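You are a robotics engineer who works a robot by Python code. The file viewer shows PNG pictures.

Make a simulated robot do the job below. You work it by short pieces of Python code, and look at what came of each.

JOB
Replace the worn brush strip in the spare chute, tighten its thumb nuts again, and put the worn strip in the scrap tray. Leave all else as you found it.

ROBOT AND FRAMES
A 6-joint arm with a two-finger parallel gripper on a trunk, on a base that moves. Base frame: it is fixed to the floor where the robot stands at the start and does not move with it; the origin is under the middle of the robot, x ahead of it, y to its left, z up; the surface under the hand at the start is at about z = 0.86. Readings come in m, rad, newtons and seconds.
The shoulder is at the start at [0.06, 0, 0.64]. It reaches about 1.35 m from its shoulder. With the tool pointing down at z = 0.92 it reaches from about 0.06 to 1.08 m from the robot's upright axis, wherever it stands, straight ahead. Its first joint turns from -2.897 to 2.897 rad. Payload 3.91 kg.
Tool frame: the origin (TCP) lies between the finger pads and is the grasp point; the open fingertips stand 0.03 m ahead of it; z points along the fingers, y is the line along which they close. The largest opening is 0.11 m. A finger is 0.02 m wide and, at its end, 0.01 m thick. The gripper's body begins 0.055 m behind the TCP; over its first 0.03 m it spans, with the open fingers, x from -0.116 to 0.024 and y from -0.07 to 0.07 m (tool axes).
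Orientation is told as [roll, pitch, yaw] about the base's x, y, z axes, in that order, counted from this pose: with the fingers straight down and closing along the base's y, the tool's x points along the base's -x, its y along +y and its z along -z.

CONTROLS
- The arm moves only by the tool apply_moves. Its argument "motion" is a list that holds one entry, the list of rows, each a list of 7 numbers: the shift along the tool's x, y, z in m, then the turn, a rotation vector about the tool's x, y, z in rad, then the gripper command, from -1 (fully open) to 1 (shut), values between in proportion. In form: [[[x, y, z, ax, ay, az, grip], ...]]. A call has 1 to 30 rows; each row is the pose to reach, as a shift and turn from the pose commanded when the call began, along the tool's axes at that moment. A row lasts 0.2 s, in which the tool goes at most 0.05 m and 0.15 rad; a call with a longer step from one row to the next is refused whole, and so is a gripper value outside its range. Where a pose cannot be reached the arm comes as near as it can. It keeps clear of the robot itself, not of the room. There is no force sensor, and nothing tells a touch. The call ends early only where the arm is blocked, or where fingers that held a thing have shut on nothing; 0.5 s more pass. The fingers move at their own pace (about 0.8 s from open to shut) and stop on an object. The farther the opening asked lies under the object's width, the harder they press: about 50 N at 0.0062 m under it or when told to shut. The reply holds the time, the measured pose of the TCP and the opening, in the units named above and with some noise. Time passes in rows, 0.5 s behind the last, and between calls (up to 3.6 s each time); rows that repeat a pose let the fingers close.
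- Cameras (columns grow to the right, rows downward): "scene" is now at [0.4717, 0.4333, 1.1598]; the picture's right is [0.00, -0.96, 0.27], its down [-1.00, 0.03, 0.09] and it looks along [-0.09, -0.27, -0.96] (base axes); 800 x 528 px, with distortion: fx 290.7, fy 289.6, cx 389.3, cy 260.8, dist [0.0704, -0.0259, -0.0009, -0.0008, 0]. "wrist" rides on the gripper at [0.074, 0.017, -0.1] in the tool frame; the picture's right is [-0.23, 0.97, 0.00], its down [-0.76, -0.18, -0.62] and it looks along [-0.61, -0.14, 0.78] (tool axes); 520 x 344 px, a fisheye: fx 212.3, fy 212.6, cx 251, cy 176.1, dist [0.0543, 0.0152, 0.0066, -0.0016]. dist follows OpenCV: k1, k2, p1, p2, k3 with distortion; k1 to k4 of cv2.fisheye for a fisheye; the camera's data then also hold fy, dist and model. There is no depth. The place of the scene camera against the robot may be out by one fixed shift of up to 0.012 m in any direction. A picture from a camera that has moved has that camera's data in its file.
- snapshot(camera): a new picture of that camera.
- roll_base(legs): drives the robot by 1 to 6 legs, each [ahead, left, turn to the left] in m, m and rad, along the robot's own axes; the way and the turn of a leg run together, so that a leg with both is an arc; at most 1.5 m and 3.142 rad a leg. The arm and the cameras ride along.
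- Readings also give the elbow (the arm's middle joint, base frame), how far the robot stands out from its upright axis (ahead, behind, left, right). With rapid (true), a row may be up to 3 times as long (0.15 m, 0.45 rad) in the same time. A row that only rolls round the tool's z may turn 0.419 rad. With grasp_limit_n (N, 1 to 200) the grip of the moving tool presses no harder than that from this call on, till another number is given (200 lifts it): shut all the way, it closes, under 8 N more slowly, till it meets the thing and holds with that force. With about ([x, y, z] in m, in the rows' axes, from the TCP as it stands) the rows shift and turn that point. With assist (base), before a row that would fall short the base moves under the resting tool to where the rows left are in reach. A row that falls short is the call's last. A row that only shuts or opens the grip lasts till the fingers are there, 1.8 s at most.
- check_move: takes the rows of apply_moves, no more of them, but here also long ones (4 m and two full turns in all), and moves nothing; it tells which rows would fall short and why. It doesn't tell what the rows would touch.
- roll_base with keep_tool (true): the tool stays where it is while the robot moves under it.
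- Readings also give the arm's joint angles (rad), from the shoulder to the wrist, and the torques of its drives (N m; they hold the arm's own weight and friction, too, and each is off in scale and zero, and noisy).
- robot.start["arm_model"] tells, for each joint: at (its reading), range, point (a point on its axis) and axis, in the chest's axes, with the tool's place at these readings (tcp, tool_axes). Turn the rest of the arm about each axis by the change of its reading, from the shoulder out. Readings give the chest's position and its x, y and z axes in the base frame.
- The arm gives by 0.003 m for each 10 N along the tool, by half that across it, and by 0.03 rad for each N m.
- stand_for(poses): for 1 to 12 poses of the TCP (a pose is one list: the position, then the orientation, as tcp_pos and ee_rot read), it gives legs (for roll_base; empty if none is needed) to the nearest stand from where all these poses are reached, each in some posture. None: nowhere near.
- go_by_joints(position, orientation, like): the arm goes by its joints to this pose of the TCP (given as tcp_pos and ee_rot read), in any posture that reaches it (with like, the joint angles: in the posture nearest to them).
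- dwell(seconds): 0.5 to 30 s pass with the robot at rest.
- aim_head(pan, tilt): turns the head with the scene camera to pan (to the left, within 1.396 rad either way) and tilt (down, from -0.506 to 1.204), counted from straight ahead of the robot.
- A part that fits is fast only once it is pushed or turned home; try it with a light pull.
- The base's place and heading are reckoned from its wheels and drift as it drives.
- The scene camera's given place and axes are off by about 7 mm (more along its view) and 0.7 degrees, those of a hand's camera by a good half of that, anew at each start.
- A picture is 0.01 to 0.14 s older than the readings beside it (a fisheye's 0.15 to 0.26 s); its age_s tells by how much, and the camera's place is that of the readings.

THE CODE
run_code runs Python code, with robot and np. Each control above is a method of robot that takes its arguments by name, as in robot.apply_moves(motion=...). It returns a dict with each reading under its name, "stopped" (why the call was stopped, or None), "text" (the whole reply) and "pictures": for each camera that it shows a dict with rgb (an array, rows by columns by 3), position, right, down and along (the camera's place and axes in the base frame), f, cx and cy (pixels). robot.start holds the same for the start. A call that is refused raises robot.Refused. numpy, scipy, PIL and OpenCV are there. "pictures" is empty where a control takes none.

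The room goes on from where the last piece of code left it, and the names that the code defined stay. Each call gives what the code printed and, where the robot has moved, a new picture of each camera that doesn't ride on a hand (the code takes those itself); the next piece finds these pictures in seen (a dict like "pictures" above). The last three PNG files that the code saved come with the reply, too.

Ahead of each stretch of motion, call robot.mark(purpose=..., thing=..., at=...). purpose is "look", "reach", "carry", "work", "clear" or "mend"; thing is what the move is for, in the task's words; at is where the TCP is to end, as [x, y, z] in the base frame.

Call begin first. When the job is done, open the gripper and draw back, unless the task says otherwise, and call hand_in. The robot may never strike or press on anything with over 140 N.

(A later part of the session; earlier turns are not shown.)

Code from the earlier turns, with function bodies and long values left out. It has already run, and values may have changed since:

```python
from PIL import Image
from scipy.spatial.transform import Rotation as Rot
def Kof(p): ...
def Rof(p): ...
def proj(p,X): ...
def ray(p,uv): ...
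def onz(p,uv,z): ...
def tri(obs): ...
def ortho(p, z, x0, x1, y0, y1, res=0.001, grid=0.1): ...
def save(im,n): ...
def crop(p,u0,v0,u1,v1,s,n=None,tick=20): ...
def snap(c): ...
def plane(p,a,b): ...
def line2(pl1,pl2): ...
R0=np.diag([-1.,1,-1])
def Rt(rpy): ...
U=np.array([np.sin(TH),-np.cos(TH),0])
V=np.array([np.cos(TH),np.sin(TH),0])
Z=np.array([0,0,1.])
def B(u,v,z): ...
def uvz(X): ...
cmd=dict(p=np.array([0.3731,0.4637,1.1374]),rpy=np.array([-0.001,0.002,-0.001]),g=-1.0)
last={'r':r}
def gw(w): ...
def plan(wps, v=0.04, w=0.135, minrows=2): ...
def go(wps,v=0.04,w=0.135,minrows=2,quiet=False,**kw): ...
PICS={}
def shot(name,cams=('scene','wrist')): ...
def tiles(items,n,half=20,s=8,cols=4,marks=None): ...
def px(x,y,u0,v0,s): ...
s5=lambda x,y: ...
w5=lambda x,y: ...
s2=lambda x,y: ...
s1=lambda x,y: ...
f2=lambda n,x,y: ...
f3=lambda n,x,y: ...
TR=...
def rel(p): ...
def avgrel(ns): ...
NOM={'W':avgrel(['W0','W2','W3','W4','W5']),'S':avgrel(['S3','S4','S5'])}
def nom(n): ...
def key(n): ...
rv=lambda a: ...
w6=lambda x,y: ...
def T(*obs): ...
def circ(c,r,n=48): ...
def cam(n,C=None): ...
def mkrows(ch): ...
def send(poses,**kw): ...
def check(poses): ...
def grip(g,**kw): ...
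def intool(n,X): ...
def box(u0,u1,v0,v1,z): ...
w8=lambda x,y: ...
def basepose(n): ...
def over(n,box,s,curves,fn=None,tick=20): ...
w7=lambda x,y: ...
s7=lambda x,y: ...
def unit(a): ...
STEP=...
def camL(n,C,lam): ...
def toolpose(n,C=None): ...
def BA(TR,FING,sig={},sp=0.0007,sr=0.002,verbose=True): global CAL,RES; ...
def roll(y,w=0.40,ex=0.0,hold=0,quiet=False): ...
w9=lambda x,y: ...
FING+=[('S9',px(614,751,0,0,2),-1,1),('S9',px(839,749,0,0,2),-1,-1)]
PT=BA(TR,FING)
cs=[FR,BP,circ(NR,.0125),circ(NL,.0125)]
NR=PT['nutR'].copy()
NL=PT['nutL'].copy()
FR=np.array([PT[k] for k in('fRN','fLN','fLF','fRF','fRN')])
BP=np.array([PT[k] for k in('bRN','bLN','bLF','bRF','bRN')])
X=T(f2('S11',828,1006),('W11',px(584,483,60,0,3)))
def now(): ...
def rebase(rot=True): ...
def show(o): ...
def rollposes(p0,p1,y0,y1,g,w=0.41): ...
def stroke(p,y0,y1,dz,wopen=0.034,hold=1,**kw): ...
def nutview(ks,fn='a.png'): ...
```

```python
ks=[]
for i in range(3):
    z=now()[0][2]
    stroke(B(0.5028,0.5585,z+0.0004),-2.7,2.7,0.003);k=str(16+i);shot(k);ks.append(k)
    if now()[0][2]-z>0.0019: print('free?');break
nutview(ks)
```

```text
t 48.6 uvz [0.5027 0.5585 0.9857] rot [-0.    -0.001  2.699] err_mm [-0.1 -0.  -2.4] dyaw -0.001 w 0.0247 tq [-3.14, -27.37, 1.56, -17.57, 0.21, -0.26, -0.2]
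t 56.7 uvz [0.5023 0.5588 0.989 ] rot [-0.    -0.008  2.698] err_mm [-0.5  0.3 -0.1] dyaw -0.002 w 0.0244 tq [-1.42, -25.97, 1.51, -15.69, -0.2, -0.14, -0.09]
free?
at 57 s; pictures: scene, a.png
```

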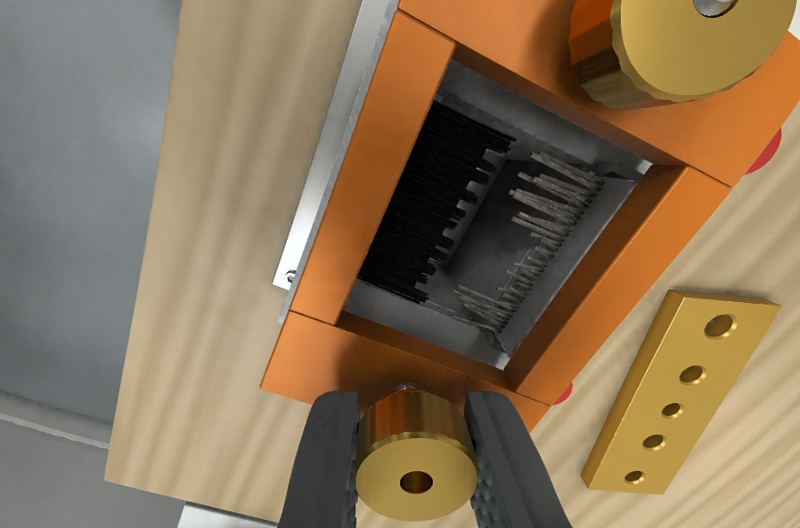

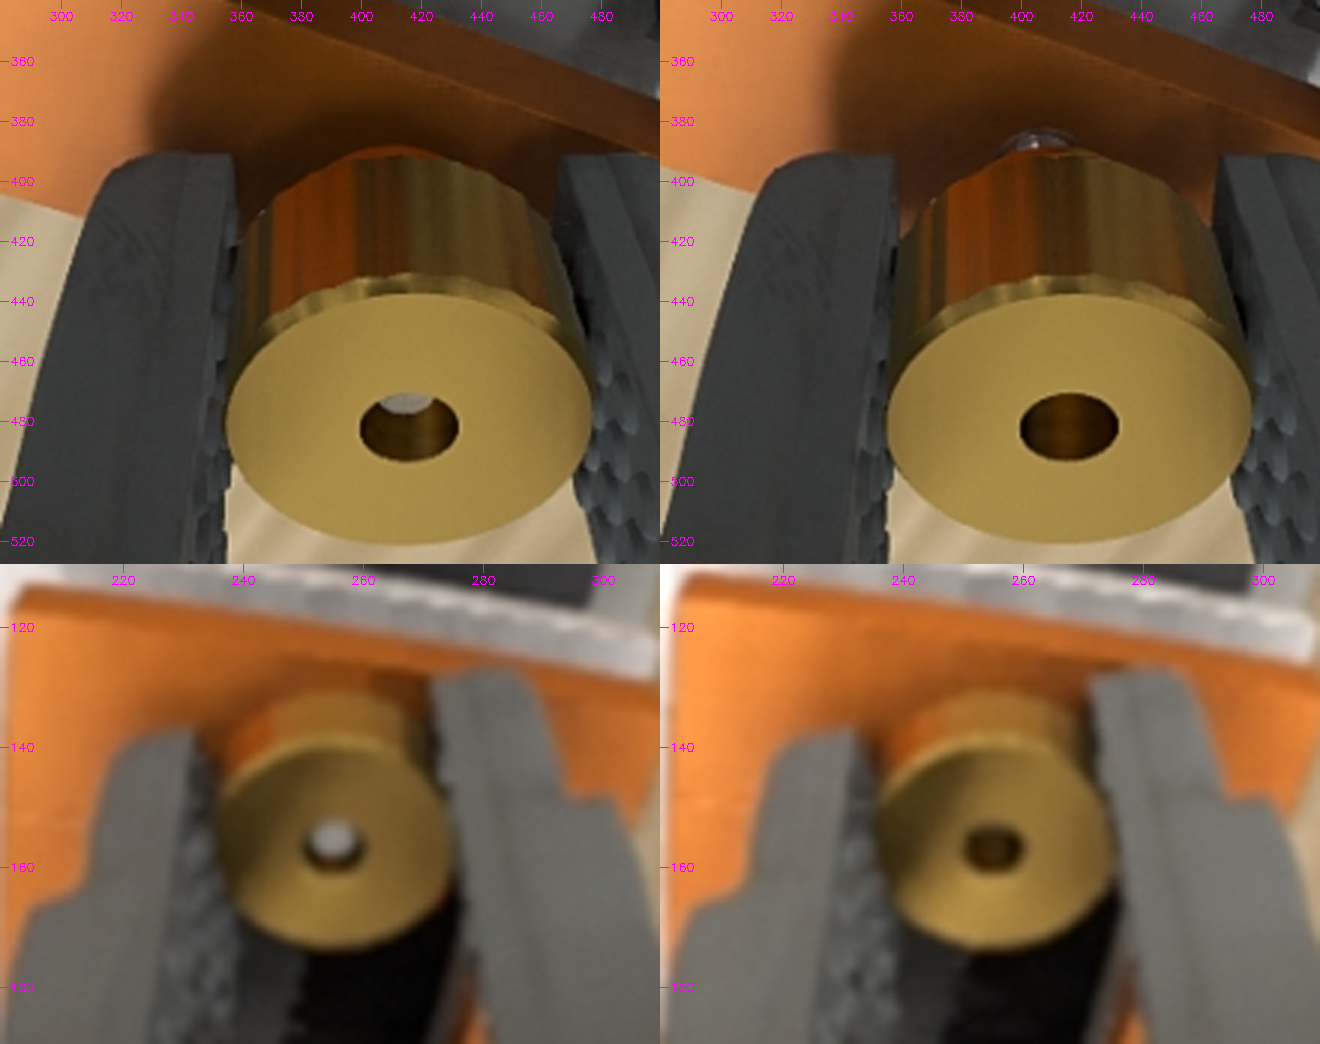

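```python
X=T(('S17',px(1069-660,427,280,340,3)),('W17',px(994-660,848-564,200,110,6)));print(intool('S17',X))
PR=B(0.61,0.55,0.8918)
robot.mark(purpose='carry',thing='right thumb nut',at=PR.tolist())
p=cmd['p'].copy()
send(plan([(p+0.018*Z,None,None)],v=0.008))
shot('18')
go([(p+0.026*Z,2.6,None),(B(0.565,0.553,1.012),1.5,None),(B(0.61,0.55,0.95),0.7,None),(B(0.61,0.55,0.902),0.5,None)])
shot('19')
crop(PICS['S18'],0,0,800,528,2,'a.png',50);crop(PICS['W19'],0,0,520,260,3,'b.png')
```

```text
uvz [0.5017 0.5584 0.9734] res [[0.5, 0.1], [0.2, -0.0]]
[-0.0006  0.0001  0.0156]
t 62.7 uvz [0.6099 0.5513 0.9017] rot [0.006 0.005 0.505] err_mm [-0.1  1.3 -0.3] dyaw 0.005 w 0.0244 tq [-1.68, -31.18, 1.46, -15.48, -0.35, -0.27, -0.06]
at 63 s; pictures: scene, a.png, b.png
```

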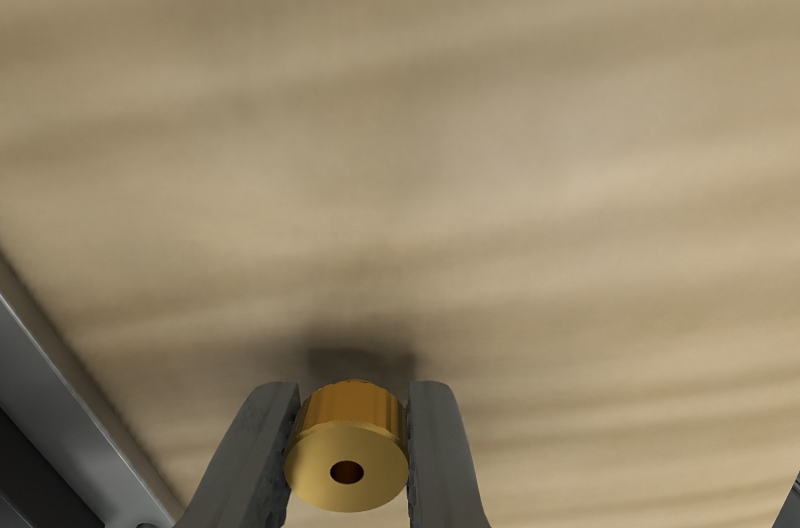

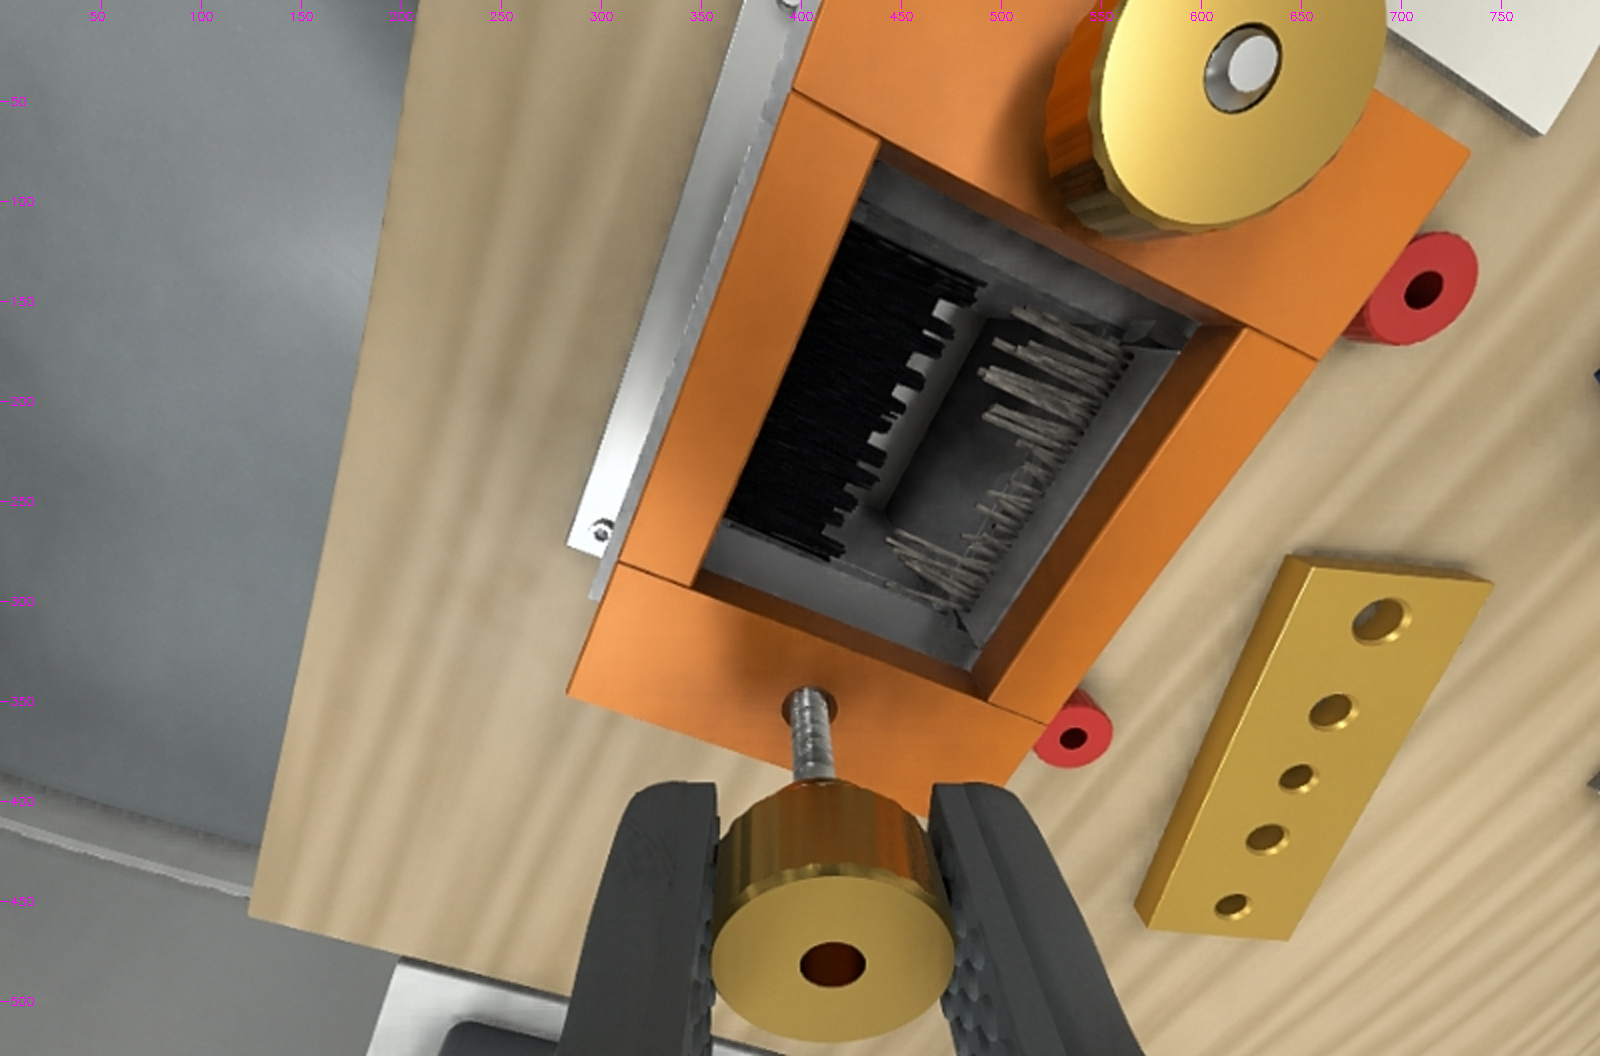

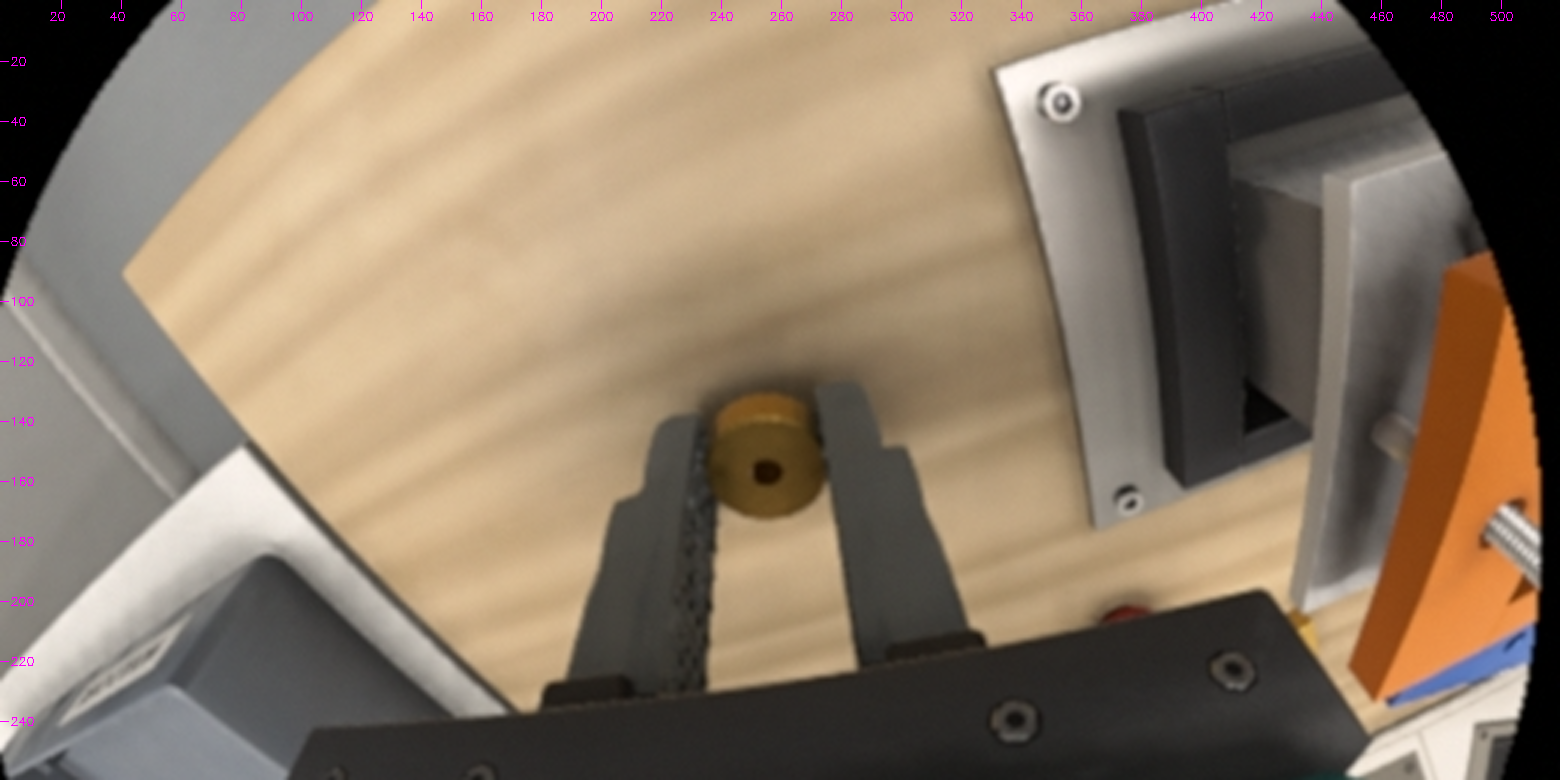

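```python
STEP['19']=(-Z*.0095,0);STEP['18']=(Z*.002,0)
TR['tabR']+=[f3('W19',121,273),f2('S18',248,915),f2('S10',199,969)]
TR['sRN']+=[f3('W19',1062,102),f2('S18',603,531)];TR['sRF']+=[f3('W19',1131,502)];TR['bRN']+=[f3('W19',995,69),f2('S18',566,545)];TR['bRF']+=[f3('W19',1096,530)]
TR['redL']+=[f2('S18',1423,290)];TR['redR']+=[f2('S18',1073,738)];TR['nutL']+=[f2('S18',1242.5,68)];TR['fRN']+=[f2('S18',566,693)];TR['fLF']+=[f2('S18',1471,152)];TR['ftR']+=[f2('S18',1547,135)]
PT=BA(TR,FING)
for k in('tabR','tabL','bRN','nutL','nutR','bdTR','bdBR'):print(k,uvz(PT[k]))
NR=PT['nutR'].copy();NL=PT['nutL'].copy()
# board as point cloud
a=np.linspace(0,1,150)[:,None];edge=PT['bdBR']+(PT['bdTR']-PT['bdBR'])*a
BD=np.vstack([edge-U*d for d in np.linspace(0,0.419,106)]);BD=np.vstack([BD,BD+0.003*V])
def dbox(Q,lo,hi): return np.linalg.norm(np.maximum(np.maximum(np.array(lo)-Q,Q-np.array(hi)),0),axis=1).min()
def clear(p,rpy,pts=None):
    Q=((BD if pts is None else pts)-p)@Rt(rpy)
    return dict(rail=dbox(Q,[-.024,-.0645,-.085],[.024,.0645,-.055]),body=dbox(Q,[-.035,-.0645,-.135],[.035,.0645,-.085]),head=dbox(Q,[-.122,-.05,-.2],[-.03,.05,-.015]),cam=min(np.linalg.norm(Q-c,axis=1).min() for c in([.08,.018,-.107],[.072,.017,-.1]))-.021,wrist=dbox(Q,[-.06,-.06,-.3],[.06,.06,-.15]))
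def leanpose(c,yaw,lean,dz=0.0175):
    rpy=np.array([0,lean,yaw]);return c-Rt(rpy)@np.array([0,0,dz+0.005])-0.005*Z,rpy
for lean in(0,0.11,0.14):
    L=[clear(*leanpose(NL,y,lean)) for y in np.linspace(-2.75,0.75,71)]
    print(lean,{k:round(min(l[k] for l in L),4) for k in L[0]},round(L[0]['head'],4),round(L[-1]['head'],4))
im=crop(PICS['W19'],5,190,85,255,12);save(np.array(Image.fromarray(im).rotate(140,Image.BICUBIC)),'a.png')
```

```text
{'S': array([ 0.002 , -0.0016, -0.0004, -0.002 ,  0.006 , -0.0026]), 'W': array([-0.0044, -0.0026,  0.0051, -0.0013, -0.0005, -0.0018]), 'd': array([-0.0014, -0.0079,  0.0057]), 'fg': array([-0.0007,  0.0008, -0.0001]), 'iS': array([ 0.0049, -0.0026, -0.0013,  0.0006]), 'iW': array([0.    , 0.0005, 0.0021, 0.0013]), 'lam': {'S18': 0.02, 'S2': 0.14, 'S4': 0.08, 'S5': -0.01, 'S6': 0.02, 'S8': 0.01, 'S9': 0.03, 'W19': -0.1, 'W2': -0.06, 'W5': -0.12, 'W6': 0.52, 'W8': 0.21, 'W9': 0.3}}
{'S0': (2, 0.37), 'S1': (10, 0.33), 'S10': (1, 0.09), 'S18': (9, 0.41), 'S2': (16, 0.27), 'S3': (3, 0.33), 'S4': (3, 0.16), 'S5': (20, 0.24), 'S6': (15, 0.32), 'S7': (7, 0.3), 'S8': (6, 0.23), 'S9': (6, 0.34), 'W0': (2, 0.45), 'W19': (5, 0.23), 'W2': (2, 0.35), 'W5': (19, 0.3), 'W6': (15, 0.26), 'W7': (7, 0.39), 'W8': (4, 0.31), 'W9': (7, 0.23)} fing 0.4199764569561787
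tabR [0.7459 0.4303 0.858 ]
tabL [-0.3075  0.4294  0.8578]
bRN [0.5376 0.4977 0.8635]
nutL [0.4127 0.5587 0.9664]
nutR [0.5028 0.5589 0.9665]
bdTR [0.338  0.6429 1.1243]
bdBR [0.3373 0.4921 0.8635]
0 {'rail': np.float64(0.0134), 'body': np.float64(0.017), 'head': np.float64(0.0214), 'cam': np.float64(-0.005), 'wrist': np.float64(0.0292)} 0.0278 0.0214
0.11 {'rail': np.float64(0.0097), 'body': np.float64(0.0099), 'head': np.float64(0.0214), 'cam': np.float64(0.0111), 'wrist': np.float64(0.0141)} 0.0282 0.0214
0.14 {'rail': np.float64(0.0092), 'body': np.float64(0.0087), 'head': np.float64(0.0214), 'cam': np.float64(0.0155), 'wrist': np.float64(0.0119)} 0.0282 0.0214
at 63 s; pictures: a.png
```

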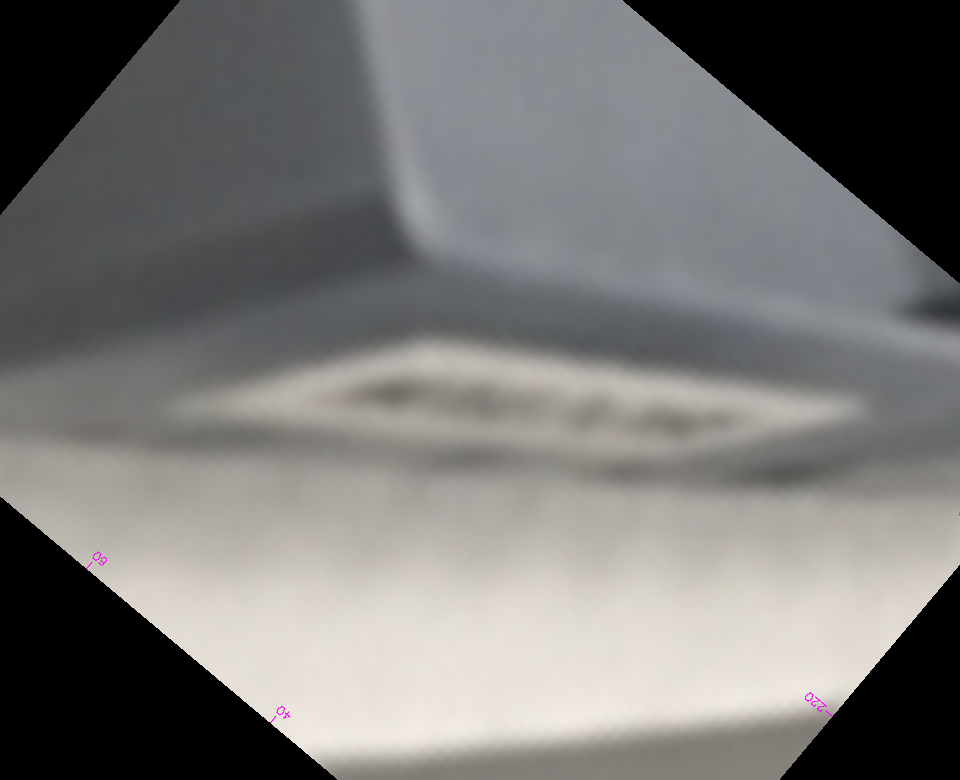

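```python
def cloud(u0,u1,v0,v1,z0,z1,d=0.005):
    g=np.stack(np.meshgrid(*[np.linspace(a,b,max(2,int((b-a)/d)+1)) for a,b in((u0,u1),(v0,v1),(z0,z1))]),-1).reshape(-1,3);return g[:,:1]*U+g[:,1:2]*V+g[:,2:]*Z
CH=np.vstack([cloud(.399,.517,.516,.602,.86,.951),cloud(.40,.426,.546,.572,.95,.969),cloud(.49,.516,.546,.572,.95,.969)])
def pathclear(ps,pts):
    ps=[(cmd['p'],cmd['rpy'],0)]+list(ps);L=[]
    for a,b in zip(ps[:-1],ps[1:]):
        for t in(.5,1):L.append(clear(a[0]+(b[0]-a[0])*t,a[1]+(np.array(b[1])-a[1])*t,pts))
    return {k:round(float(min(l[k] for l in L)),4) for k in L[0]}
go([(B(0.61,0.55,0.8905),None,None)],v=0.008)
shot('20')
robot.mark(purpose='clear',thing='right thumb nut',at=B(0.61,0.55,0.93).tolist())
grip(gw(0.040));shot('21');PUT={'R':(cmd['p'].copy(),cmd['rpy'].copy())}
nutview(['19','20','21'])
LEAN=0.11
pg,rg=leanpose(NL,-2.75,LEAN)
ps=plan([(B(0.61,0.55,0.915),0.45,None),(B(0.60,0.55,0.99),0.0,None),(B(0.52,0.555,1.03),[0,LEAN*.6,-1.4],None),(pg+0.033*Z,rg,None),(pg+0.022*Z,rg,None)])
print(pathclear(ps,BD),pathclear(ps,CH),check(ps[:30]),len(ps))
```

```text
t 63.7 uvz [0.6102 0.551  0.8916] rot [0.003 0.004 0.505] err_mm [0.2 1.  1.1] dyaw 0.005 w 0.0244 tq [-1.65, -28.86, 1.75, -13.39, -0.21, -0.24, -0.08]
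t 64.2 uvz [0.61  0.551 0.89 ] rot [0.002 0.003 0.506] err_mm [-0.   1.  -0.5] dyaw 0.006 w 0.0403 tq [-0.6, -30.08, 2.1, -13.72, -0.38, -0.27, -0.1]
{'rail': 0.0221, 'body': 0.0298, 'head': 0.0375, 'cam': 0.0909, 'wrist': 0.055} {'rail': 0.0248, 'body': 0.0292, 'head': 0.0509, 'cam': 0.0614, 'wrist': 0.0836} every row is in reach 27
at 64 s; pictures: scene, a.png
```

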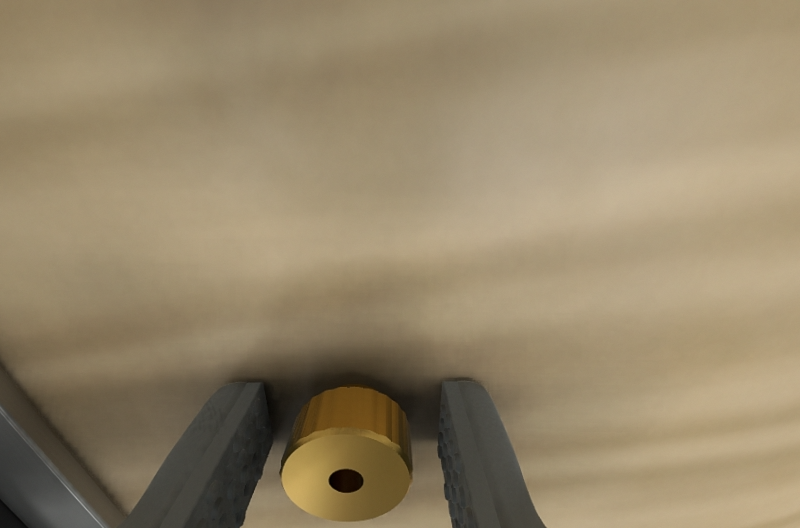

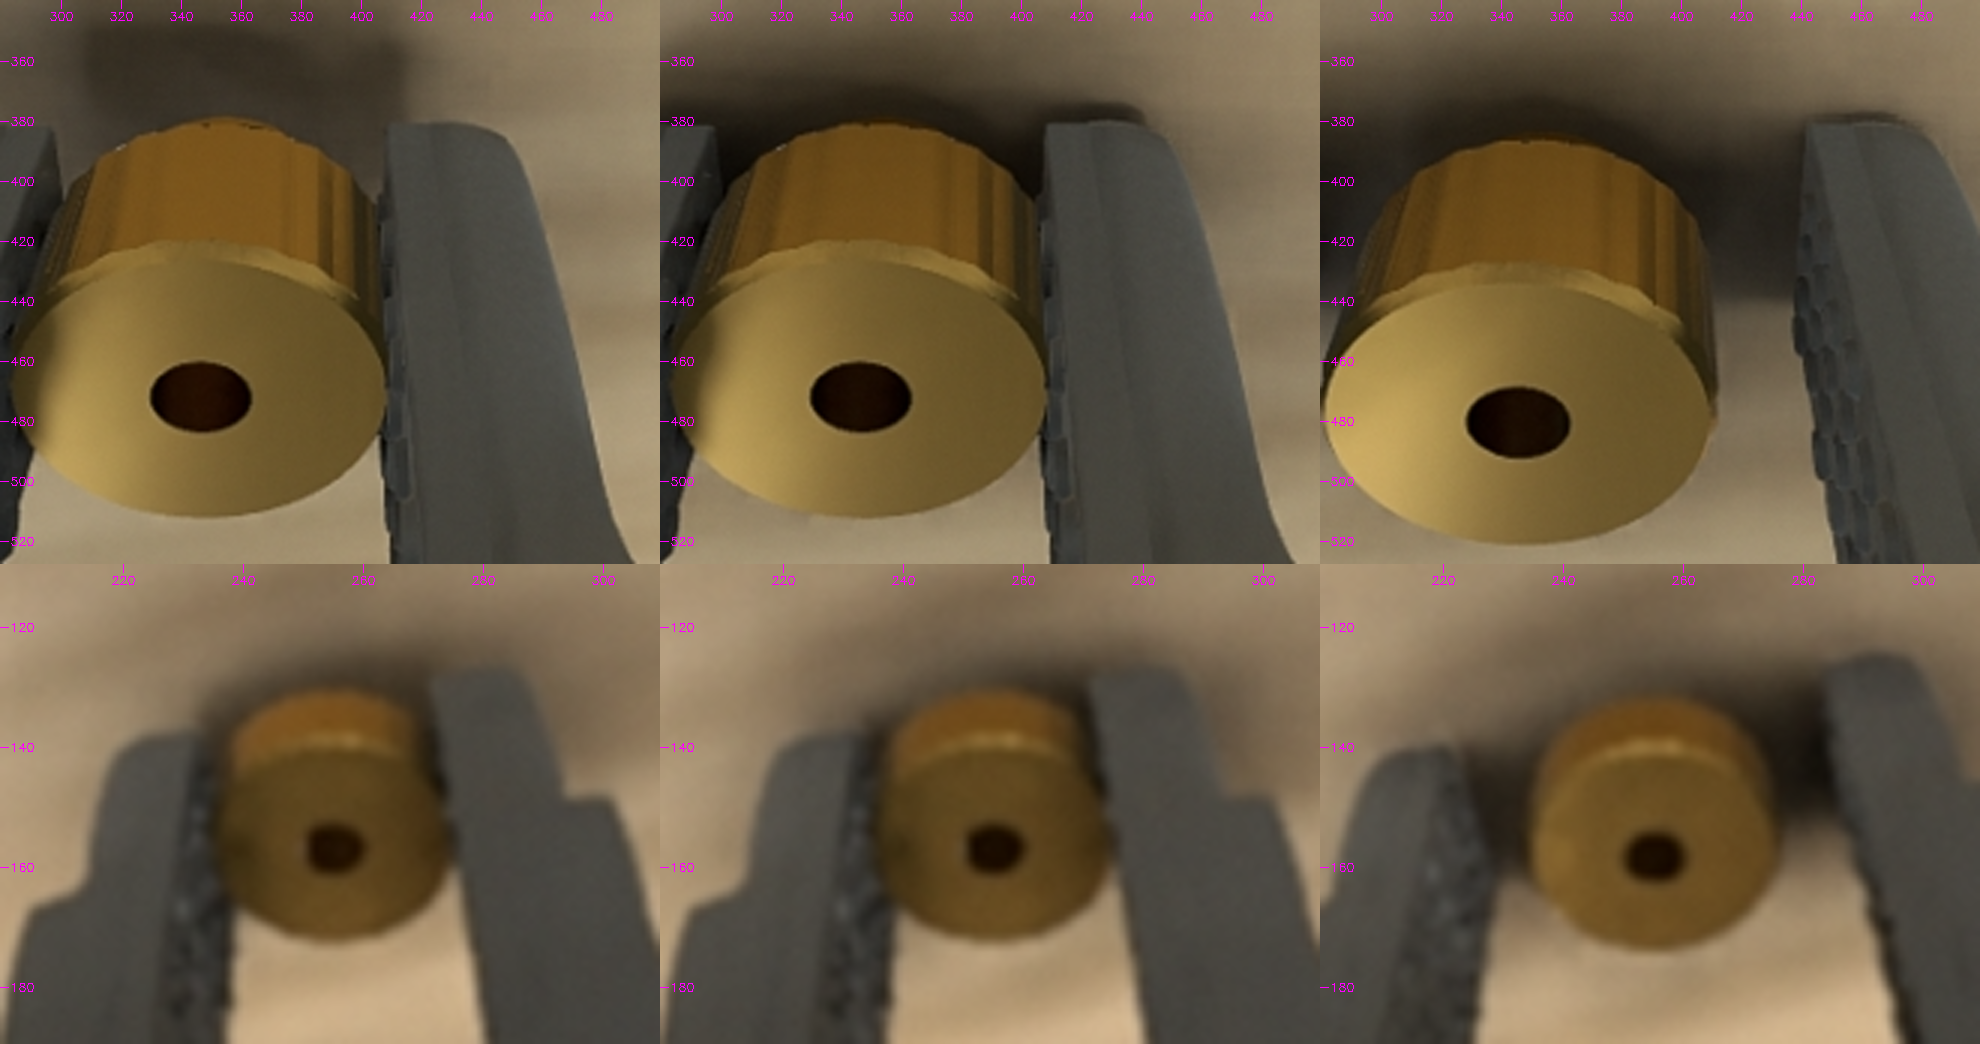

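```python
NUTR=T(('S21',px(1518-1320,422,280,340,3)),('W21',px(1655-1320,857-564,200,110,6)))
robot.mark(purpose='reach',thing='left thumb nut',at=pg.tolist())
show(send(ps+[ps[-1]]));shot('22')
cs=[FR,BP,circ(NL,.0125),circ(NL,.0034),PT['sLN'],PT['sLF'],np.array([PT['bdBR'],PT['bdTR']])]
over('S22',(0,0,800,528),2,cs,'a.png',50);over('W22',(0,0,520,260),3,cs,'b.png')
```

```text
uvz [0.6101 0.5515 0.8759] res [[-0.2, -0.0], [-0.1, 0.0]]
t 70.1 uvz [0.4117 0.5565 1.007 ] rot [-0.002  0.108 -2.749] err_mm [-0.2  0.1  1.3] dyaw 0.001 w 0.0403 tq [-1.45, -18.93, 1.4, -15.17, -0.25, -0.38, -0.18]
at 70 s; pictures: scene, a.png, b.png
```

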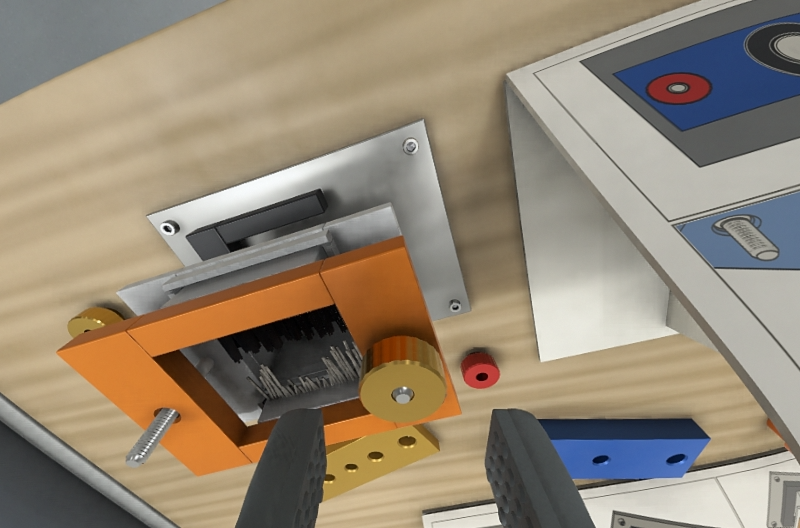

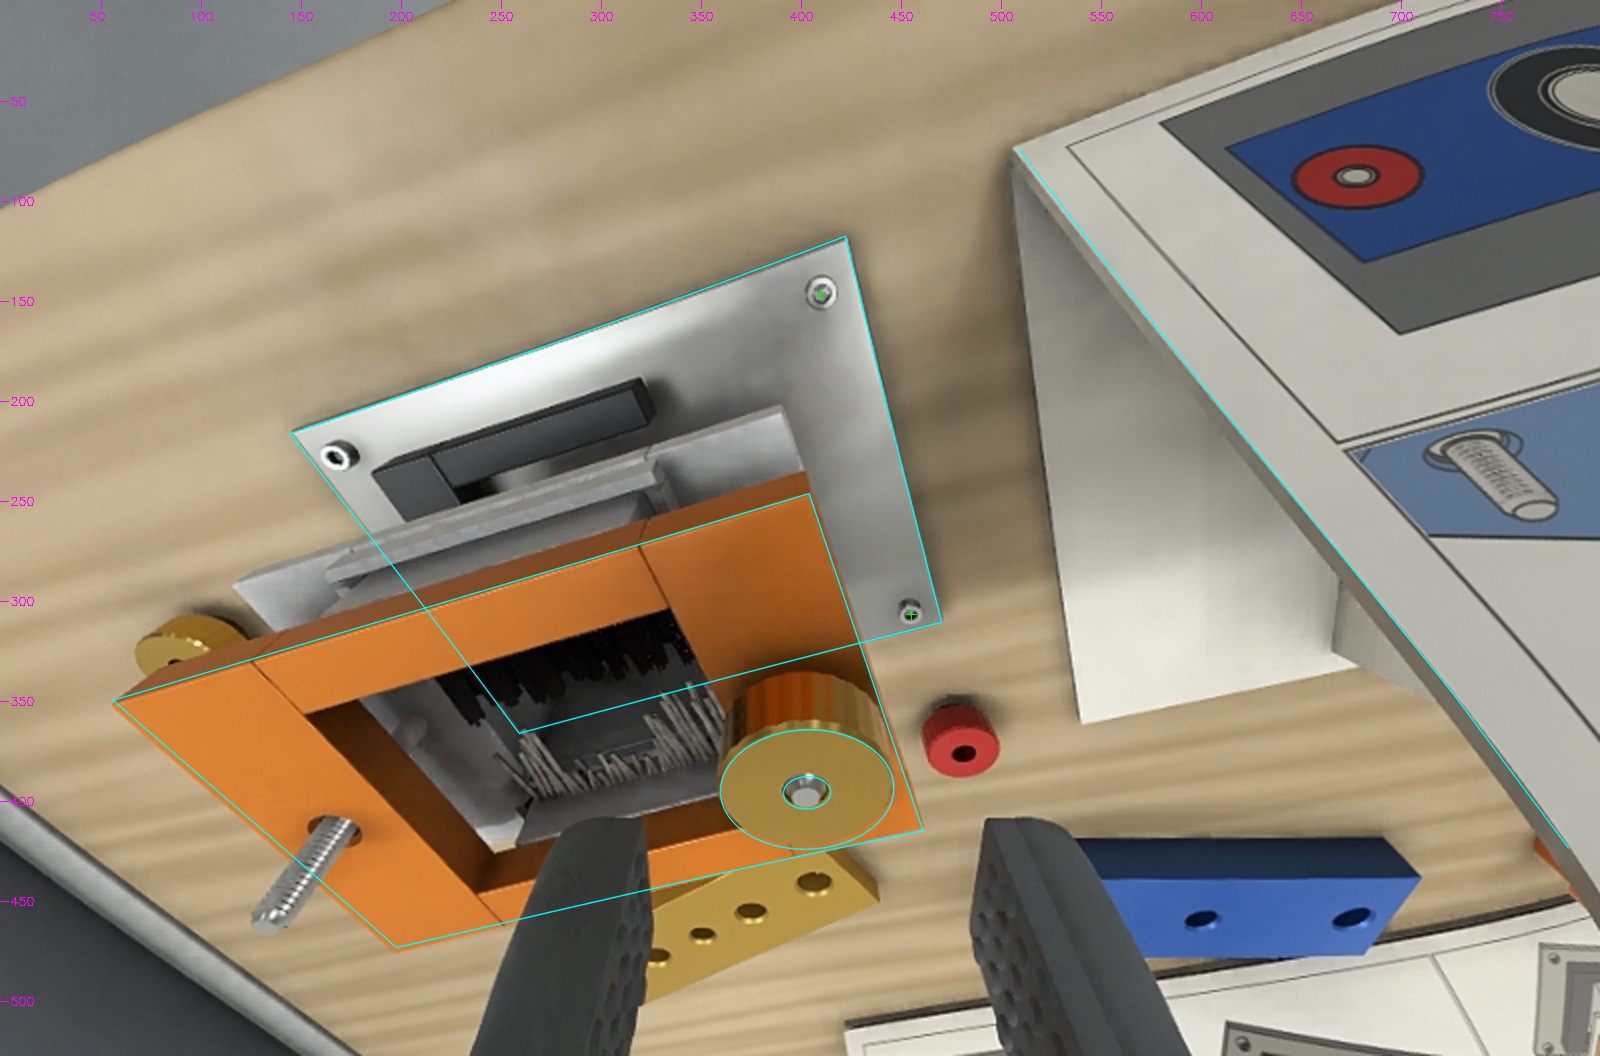

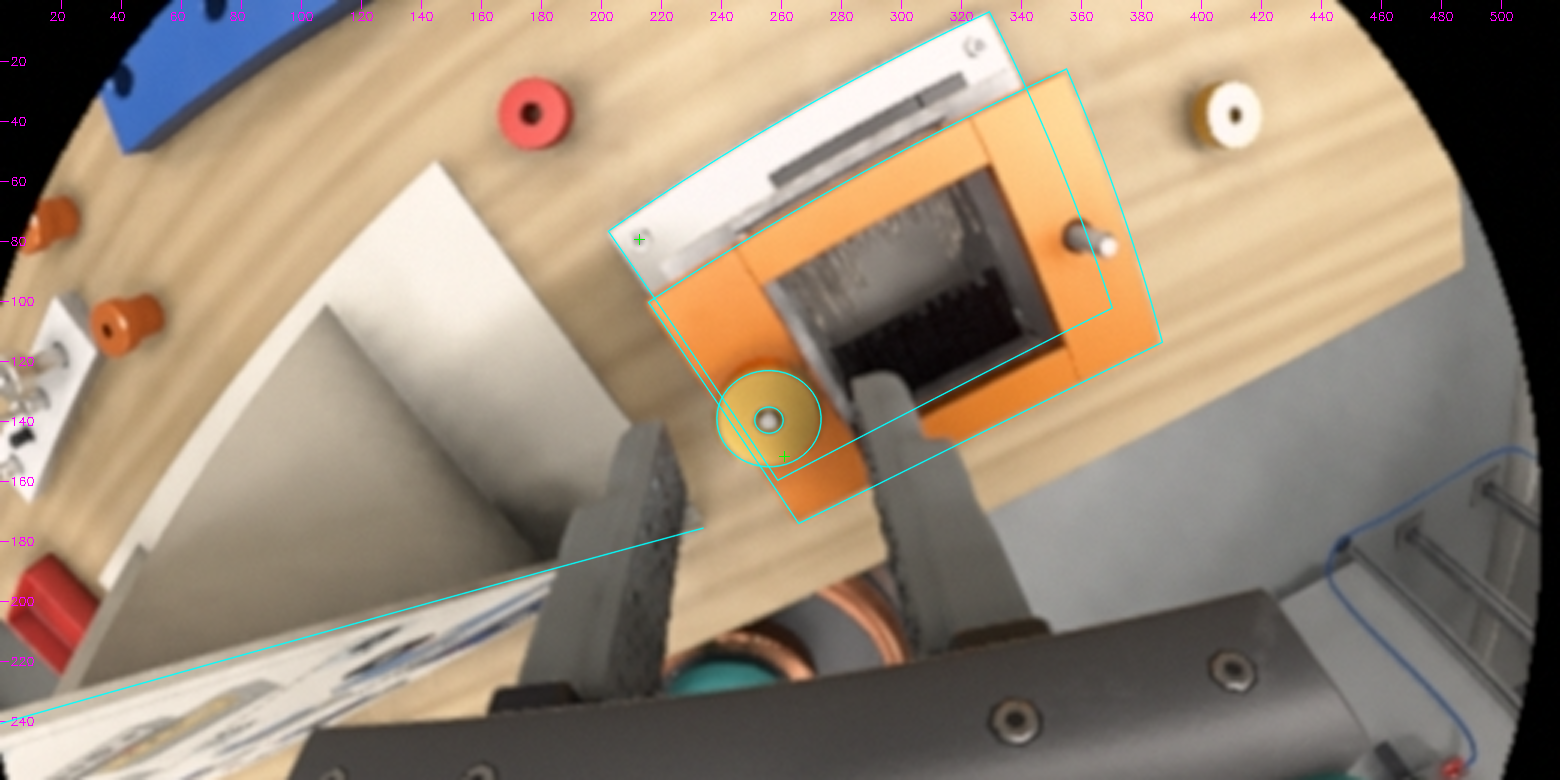

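```python
rebase(rot=False)
def leanroll(c0,c1,y0,y1,g,w):
    return [leanpose(p,r[2],LEAN)+(g,) for p,r,_ in rollposes(c0,c1,y0,y1,g,w)]
go([(pg,rg,gw(0.034))],v=0.012)
robot.mark(purpose='work',thing='left thumb nut',at=pg.tolist())
grip(1.0);shot('23')
Y0,Y1=-2.75,0.80
ps=leanroll(NL,NL+0.001*Z,Y0,Y1,1.0,0.145);print(pathclear(ps,BD),len(ps))
show(send(ps+[ps[-1]]));shot('24')
print(last['r']['stands out'])
nutview(['23','24'])
over('S24',(0,0,800,528),2,cs,'b.png',50)
```

```text
rebase [-0.2  0.1  1.3] [-0.0019 -0.0018  0.001 ]
t 71.3 uvz [0.4123 0.5565 0.9827] rot [-0.003  0.107 -2.748] err_mm [ 0.4  0.2 -1.1] dyaw 0.002 w 0.0349 tq [-1.04, -19.43, 1.64, -15.18, -0.35, -0.39, -0.16]
t 71.9 uvz [0.4125 0.5564 0.9826] rot [-0.003  0.106 -2.748] err_mm [ 0.5  0.1 -1.1] dyaw 0.002 w 0.0242 tq [-0.72, -18.78, 1.51, -15.6, -0.26, -0.31, -0.19]
{'rail': 0.0097, 'body': 0.0101, 'head': 0.0168, 'cam': 0.0113, 'wrist': 0.0138} 26
t 77.6 uvz [0.4124 0.5612 0.9832] rot [0.001 0.114 0.802] err_mm [-0.1  0.  -1.5] dyaw 0.002 w 0.0245 tq [-2.98, -22.9, 1.82, -16.22, 0.19, -0.77, -0.1]
[0.805, 0.305, 0.305, 0.305]
at 78 s; pictures: scene, a.png, b.png
```

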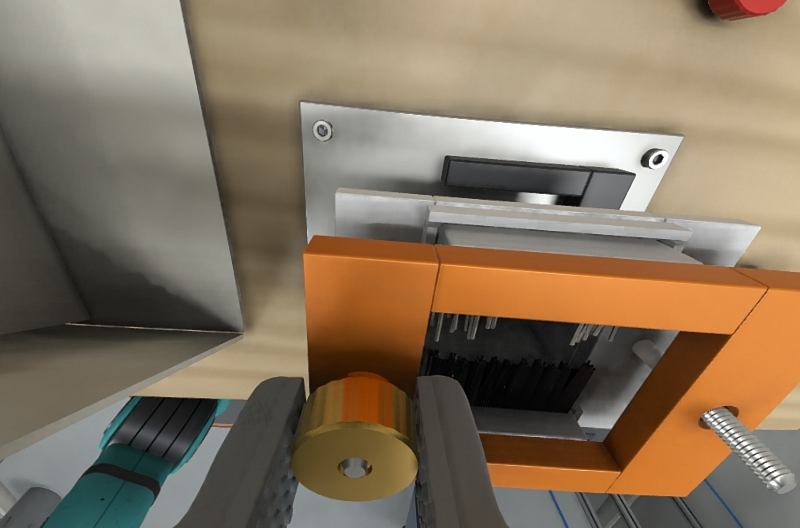

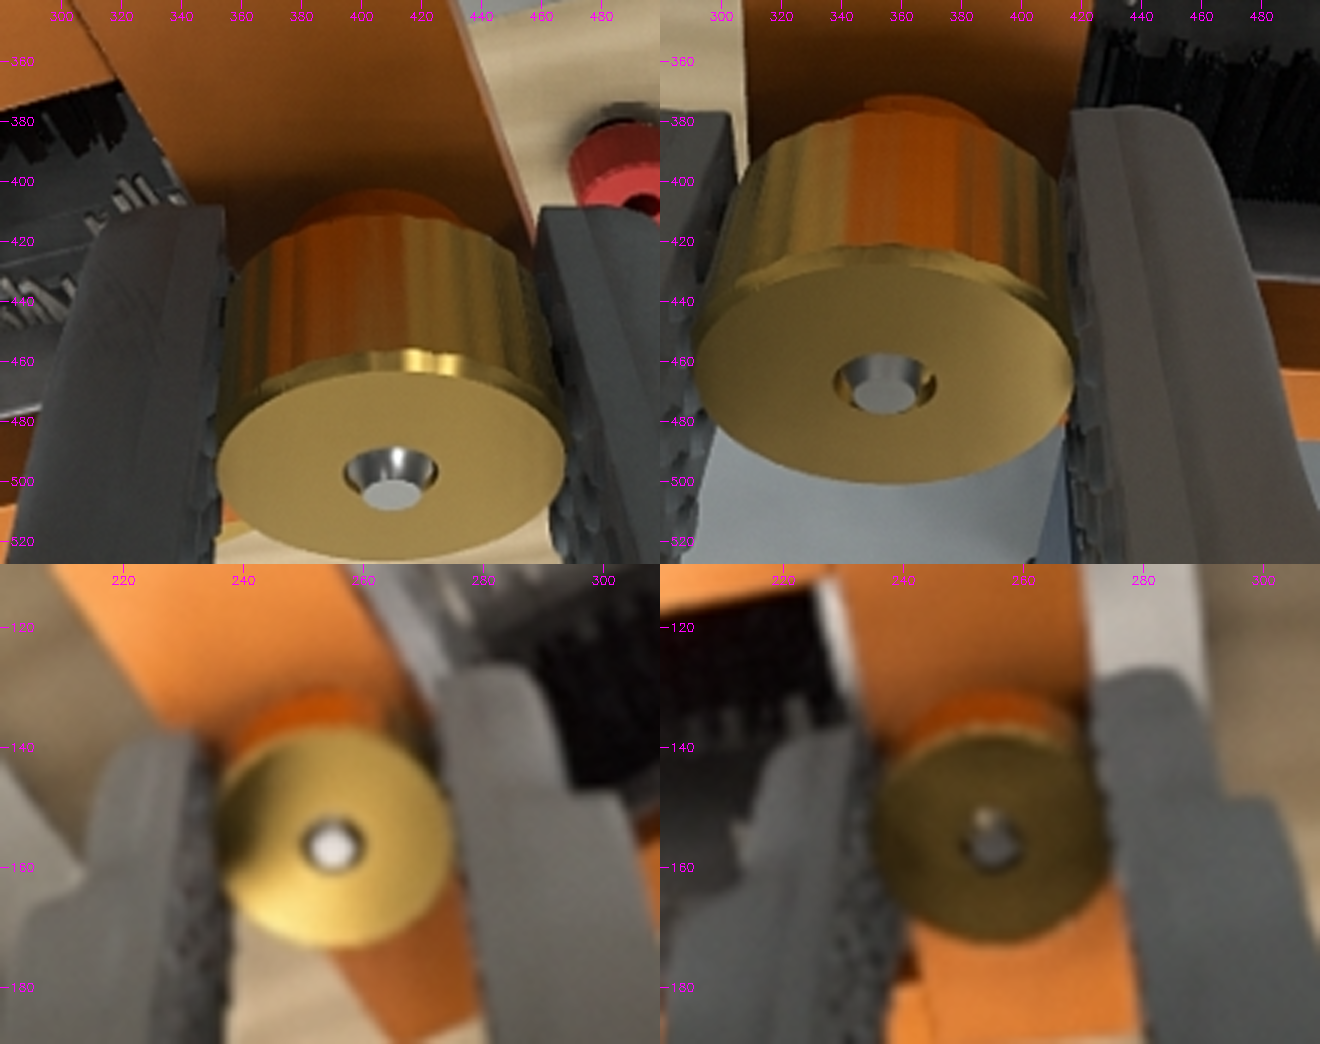

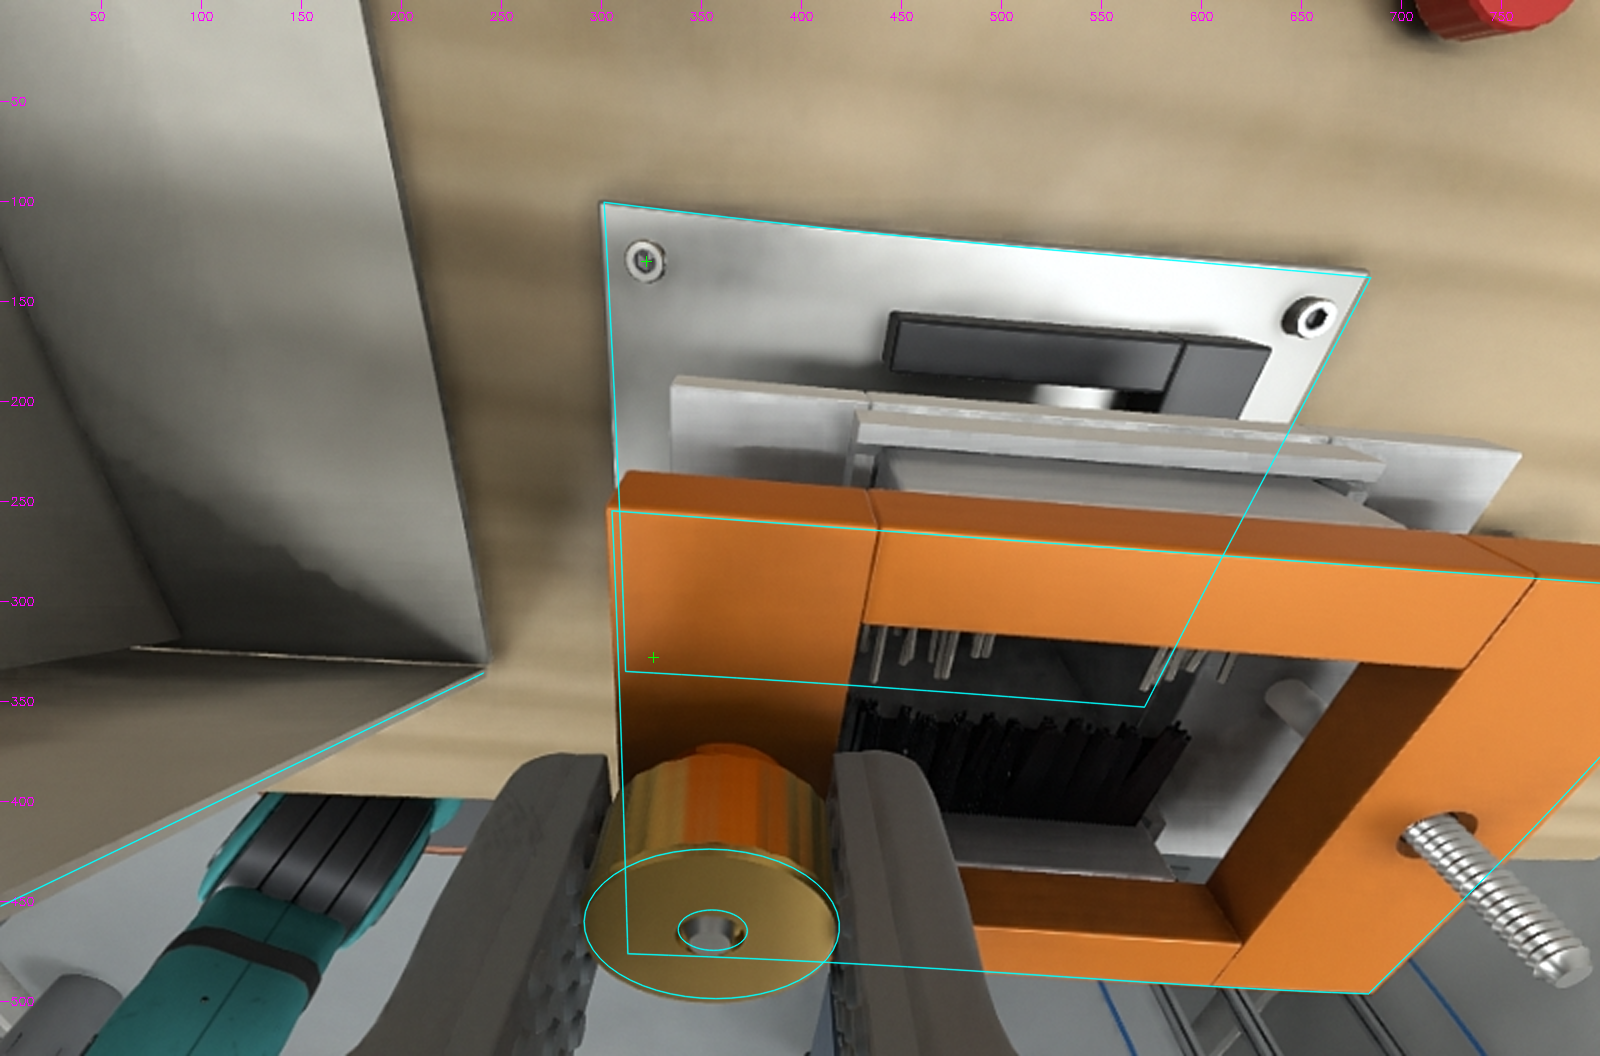

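```python
Y0,Y1=-2.82,0.83
MODE={}
def sendfast(ps,**kw):
    try: return send(ps,**MODE,**kw)
    except robot.Refused as e:
        if MODE: raise
        print('refused:',e);MODE['rapid']=True;return send(ps,**MODE,**kw)
def centre():
    return cmd['p']+Rt(cmd['rpy'])@np.array([0,0,0.0225])+0.005*Z
def stroke2(c,y0,y1,dz,wopen=0.036,w=0.34,hold=1,**kw):
    g=gw(wopen);ps=leanroll(centre(),c,cmd['rpy'][2],y0,g,w)
    sendfast([(cmd['p'].copy(),cmd['rpy'].copy(),g)]+ps)
    ps=[leanpose(c,y0,LEAN)+(1.0,)]+leanroll(c,c+dz*Z,y0,y1,1.0,w)
    o=sendfast(ps+[ps[-1]]*hold,**kw);show(o);return o
ps=leanroll(centre(),NL,0.8,Y0,0,0.34);print(check(ps),pathclear(leanroll(NL,NL,Y1,Y0,0,0.34),BD))
for i in range(2):
    stroke2(NL+(0.0015+0.00073*i)*Z,Y0,Y1,0.0008);shot(str(25+i))
nutview(['24','25','26'])
```

```text
every row is in reach {'rail': 0.0102, 'body': 0.0104, 'head': 0.0238, 'cam': 0.0114, 'wrist': 0.0154}
t 84.7 uvz [0.4123 0.5612 0.9845] rot [0.001 0.116 0.833] err_mm [-0.1  0.1 -1.5] dyaw 0.003 w 0.0242 tq [-2.24, -22.22, 2.04, -16.74, -0.05, -0.95, -0.07]
t 91.5 uvz [0.4124 0.5615 0.9854] rot [0.003 0.116 0.833] err_mm [-0.   0.4 -1.3] dyaw 0.003 w 0.024 tq [-1.39, -20.77, 1.42, -16.89, -0.17, -0.92, -0.1]
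at 92 s; pictures: scene, a.png
```

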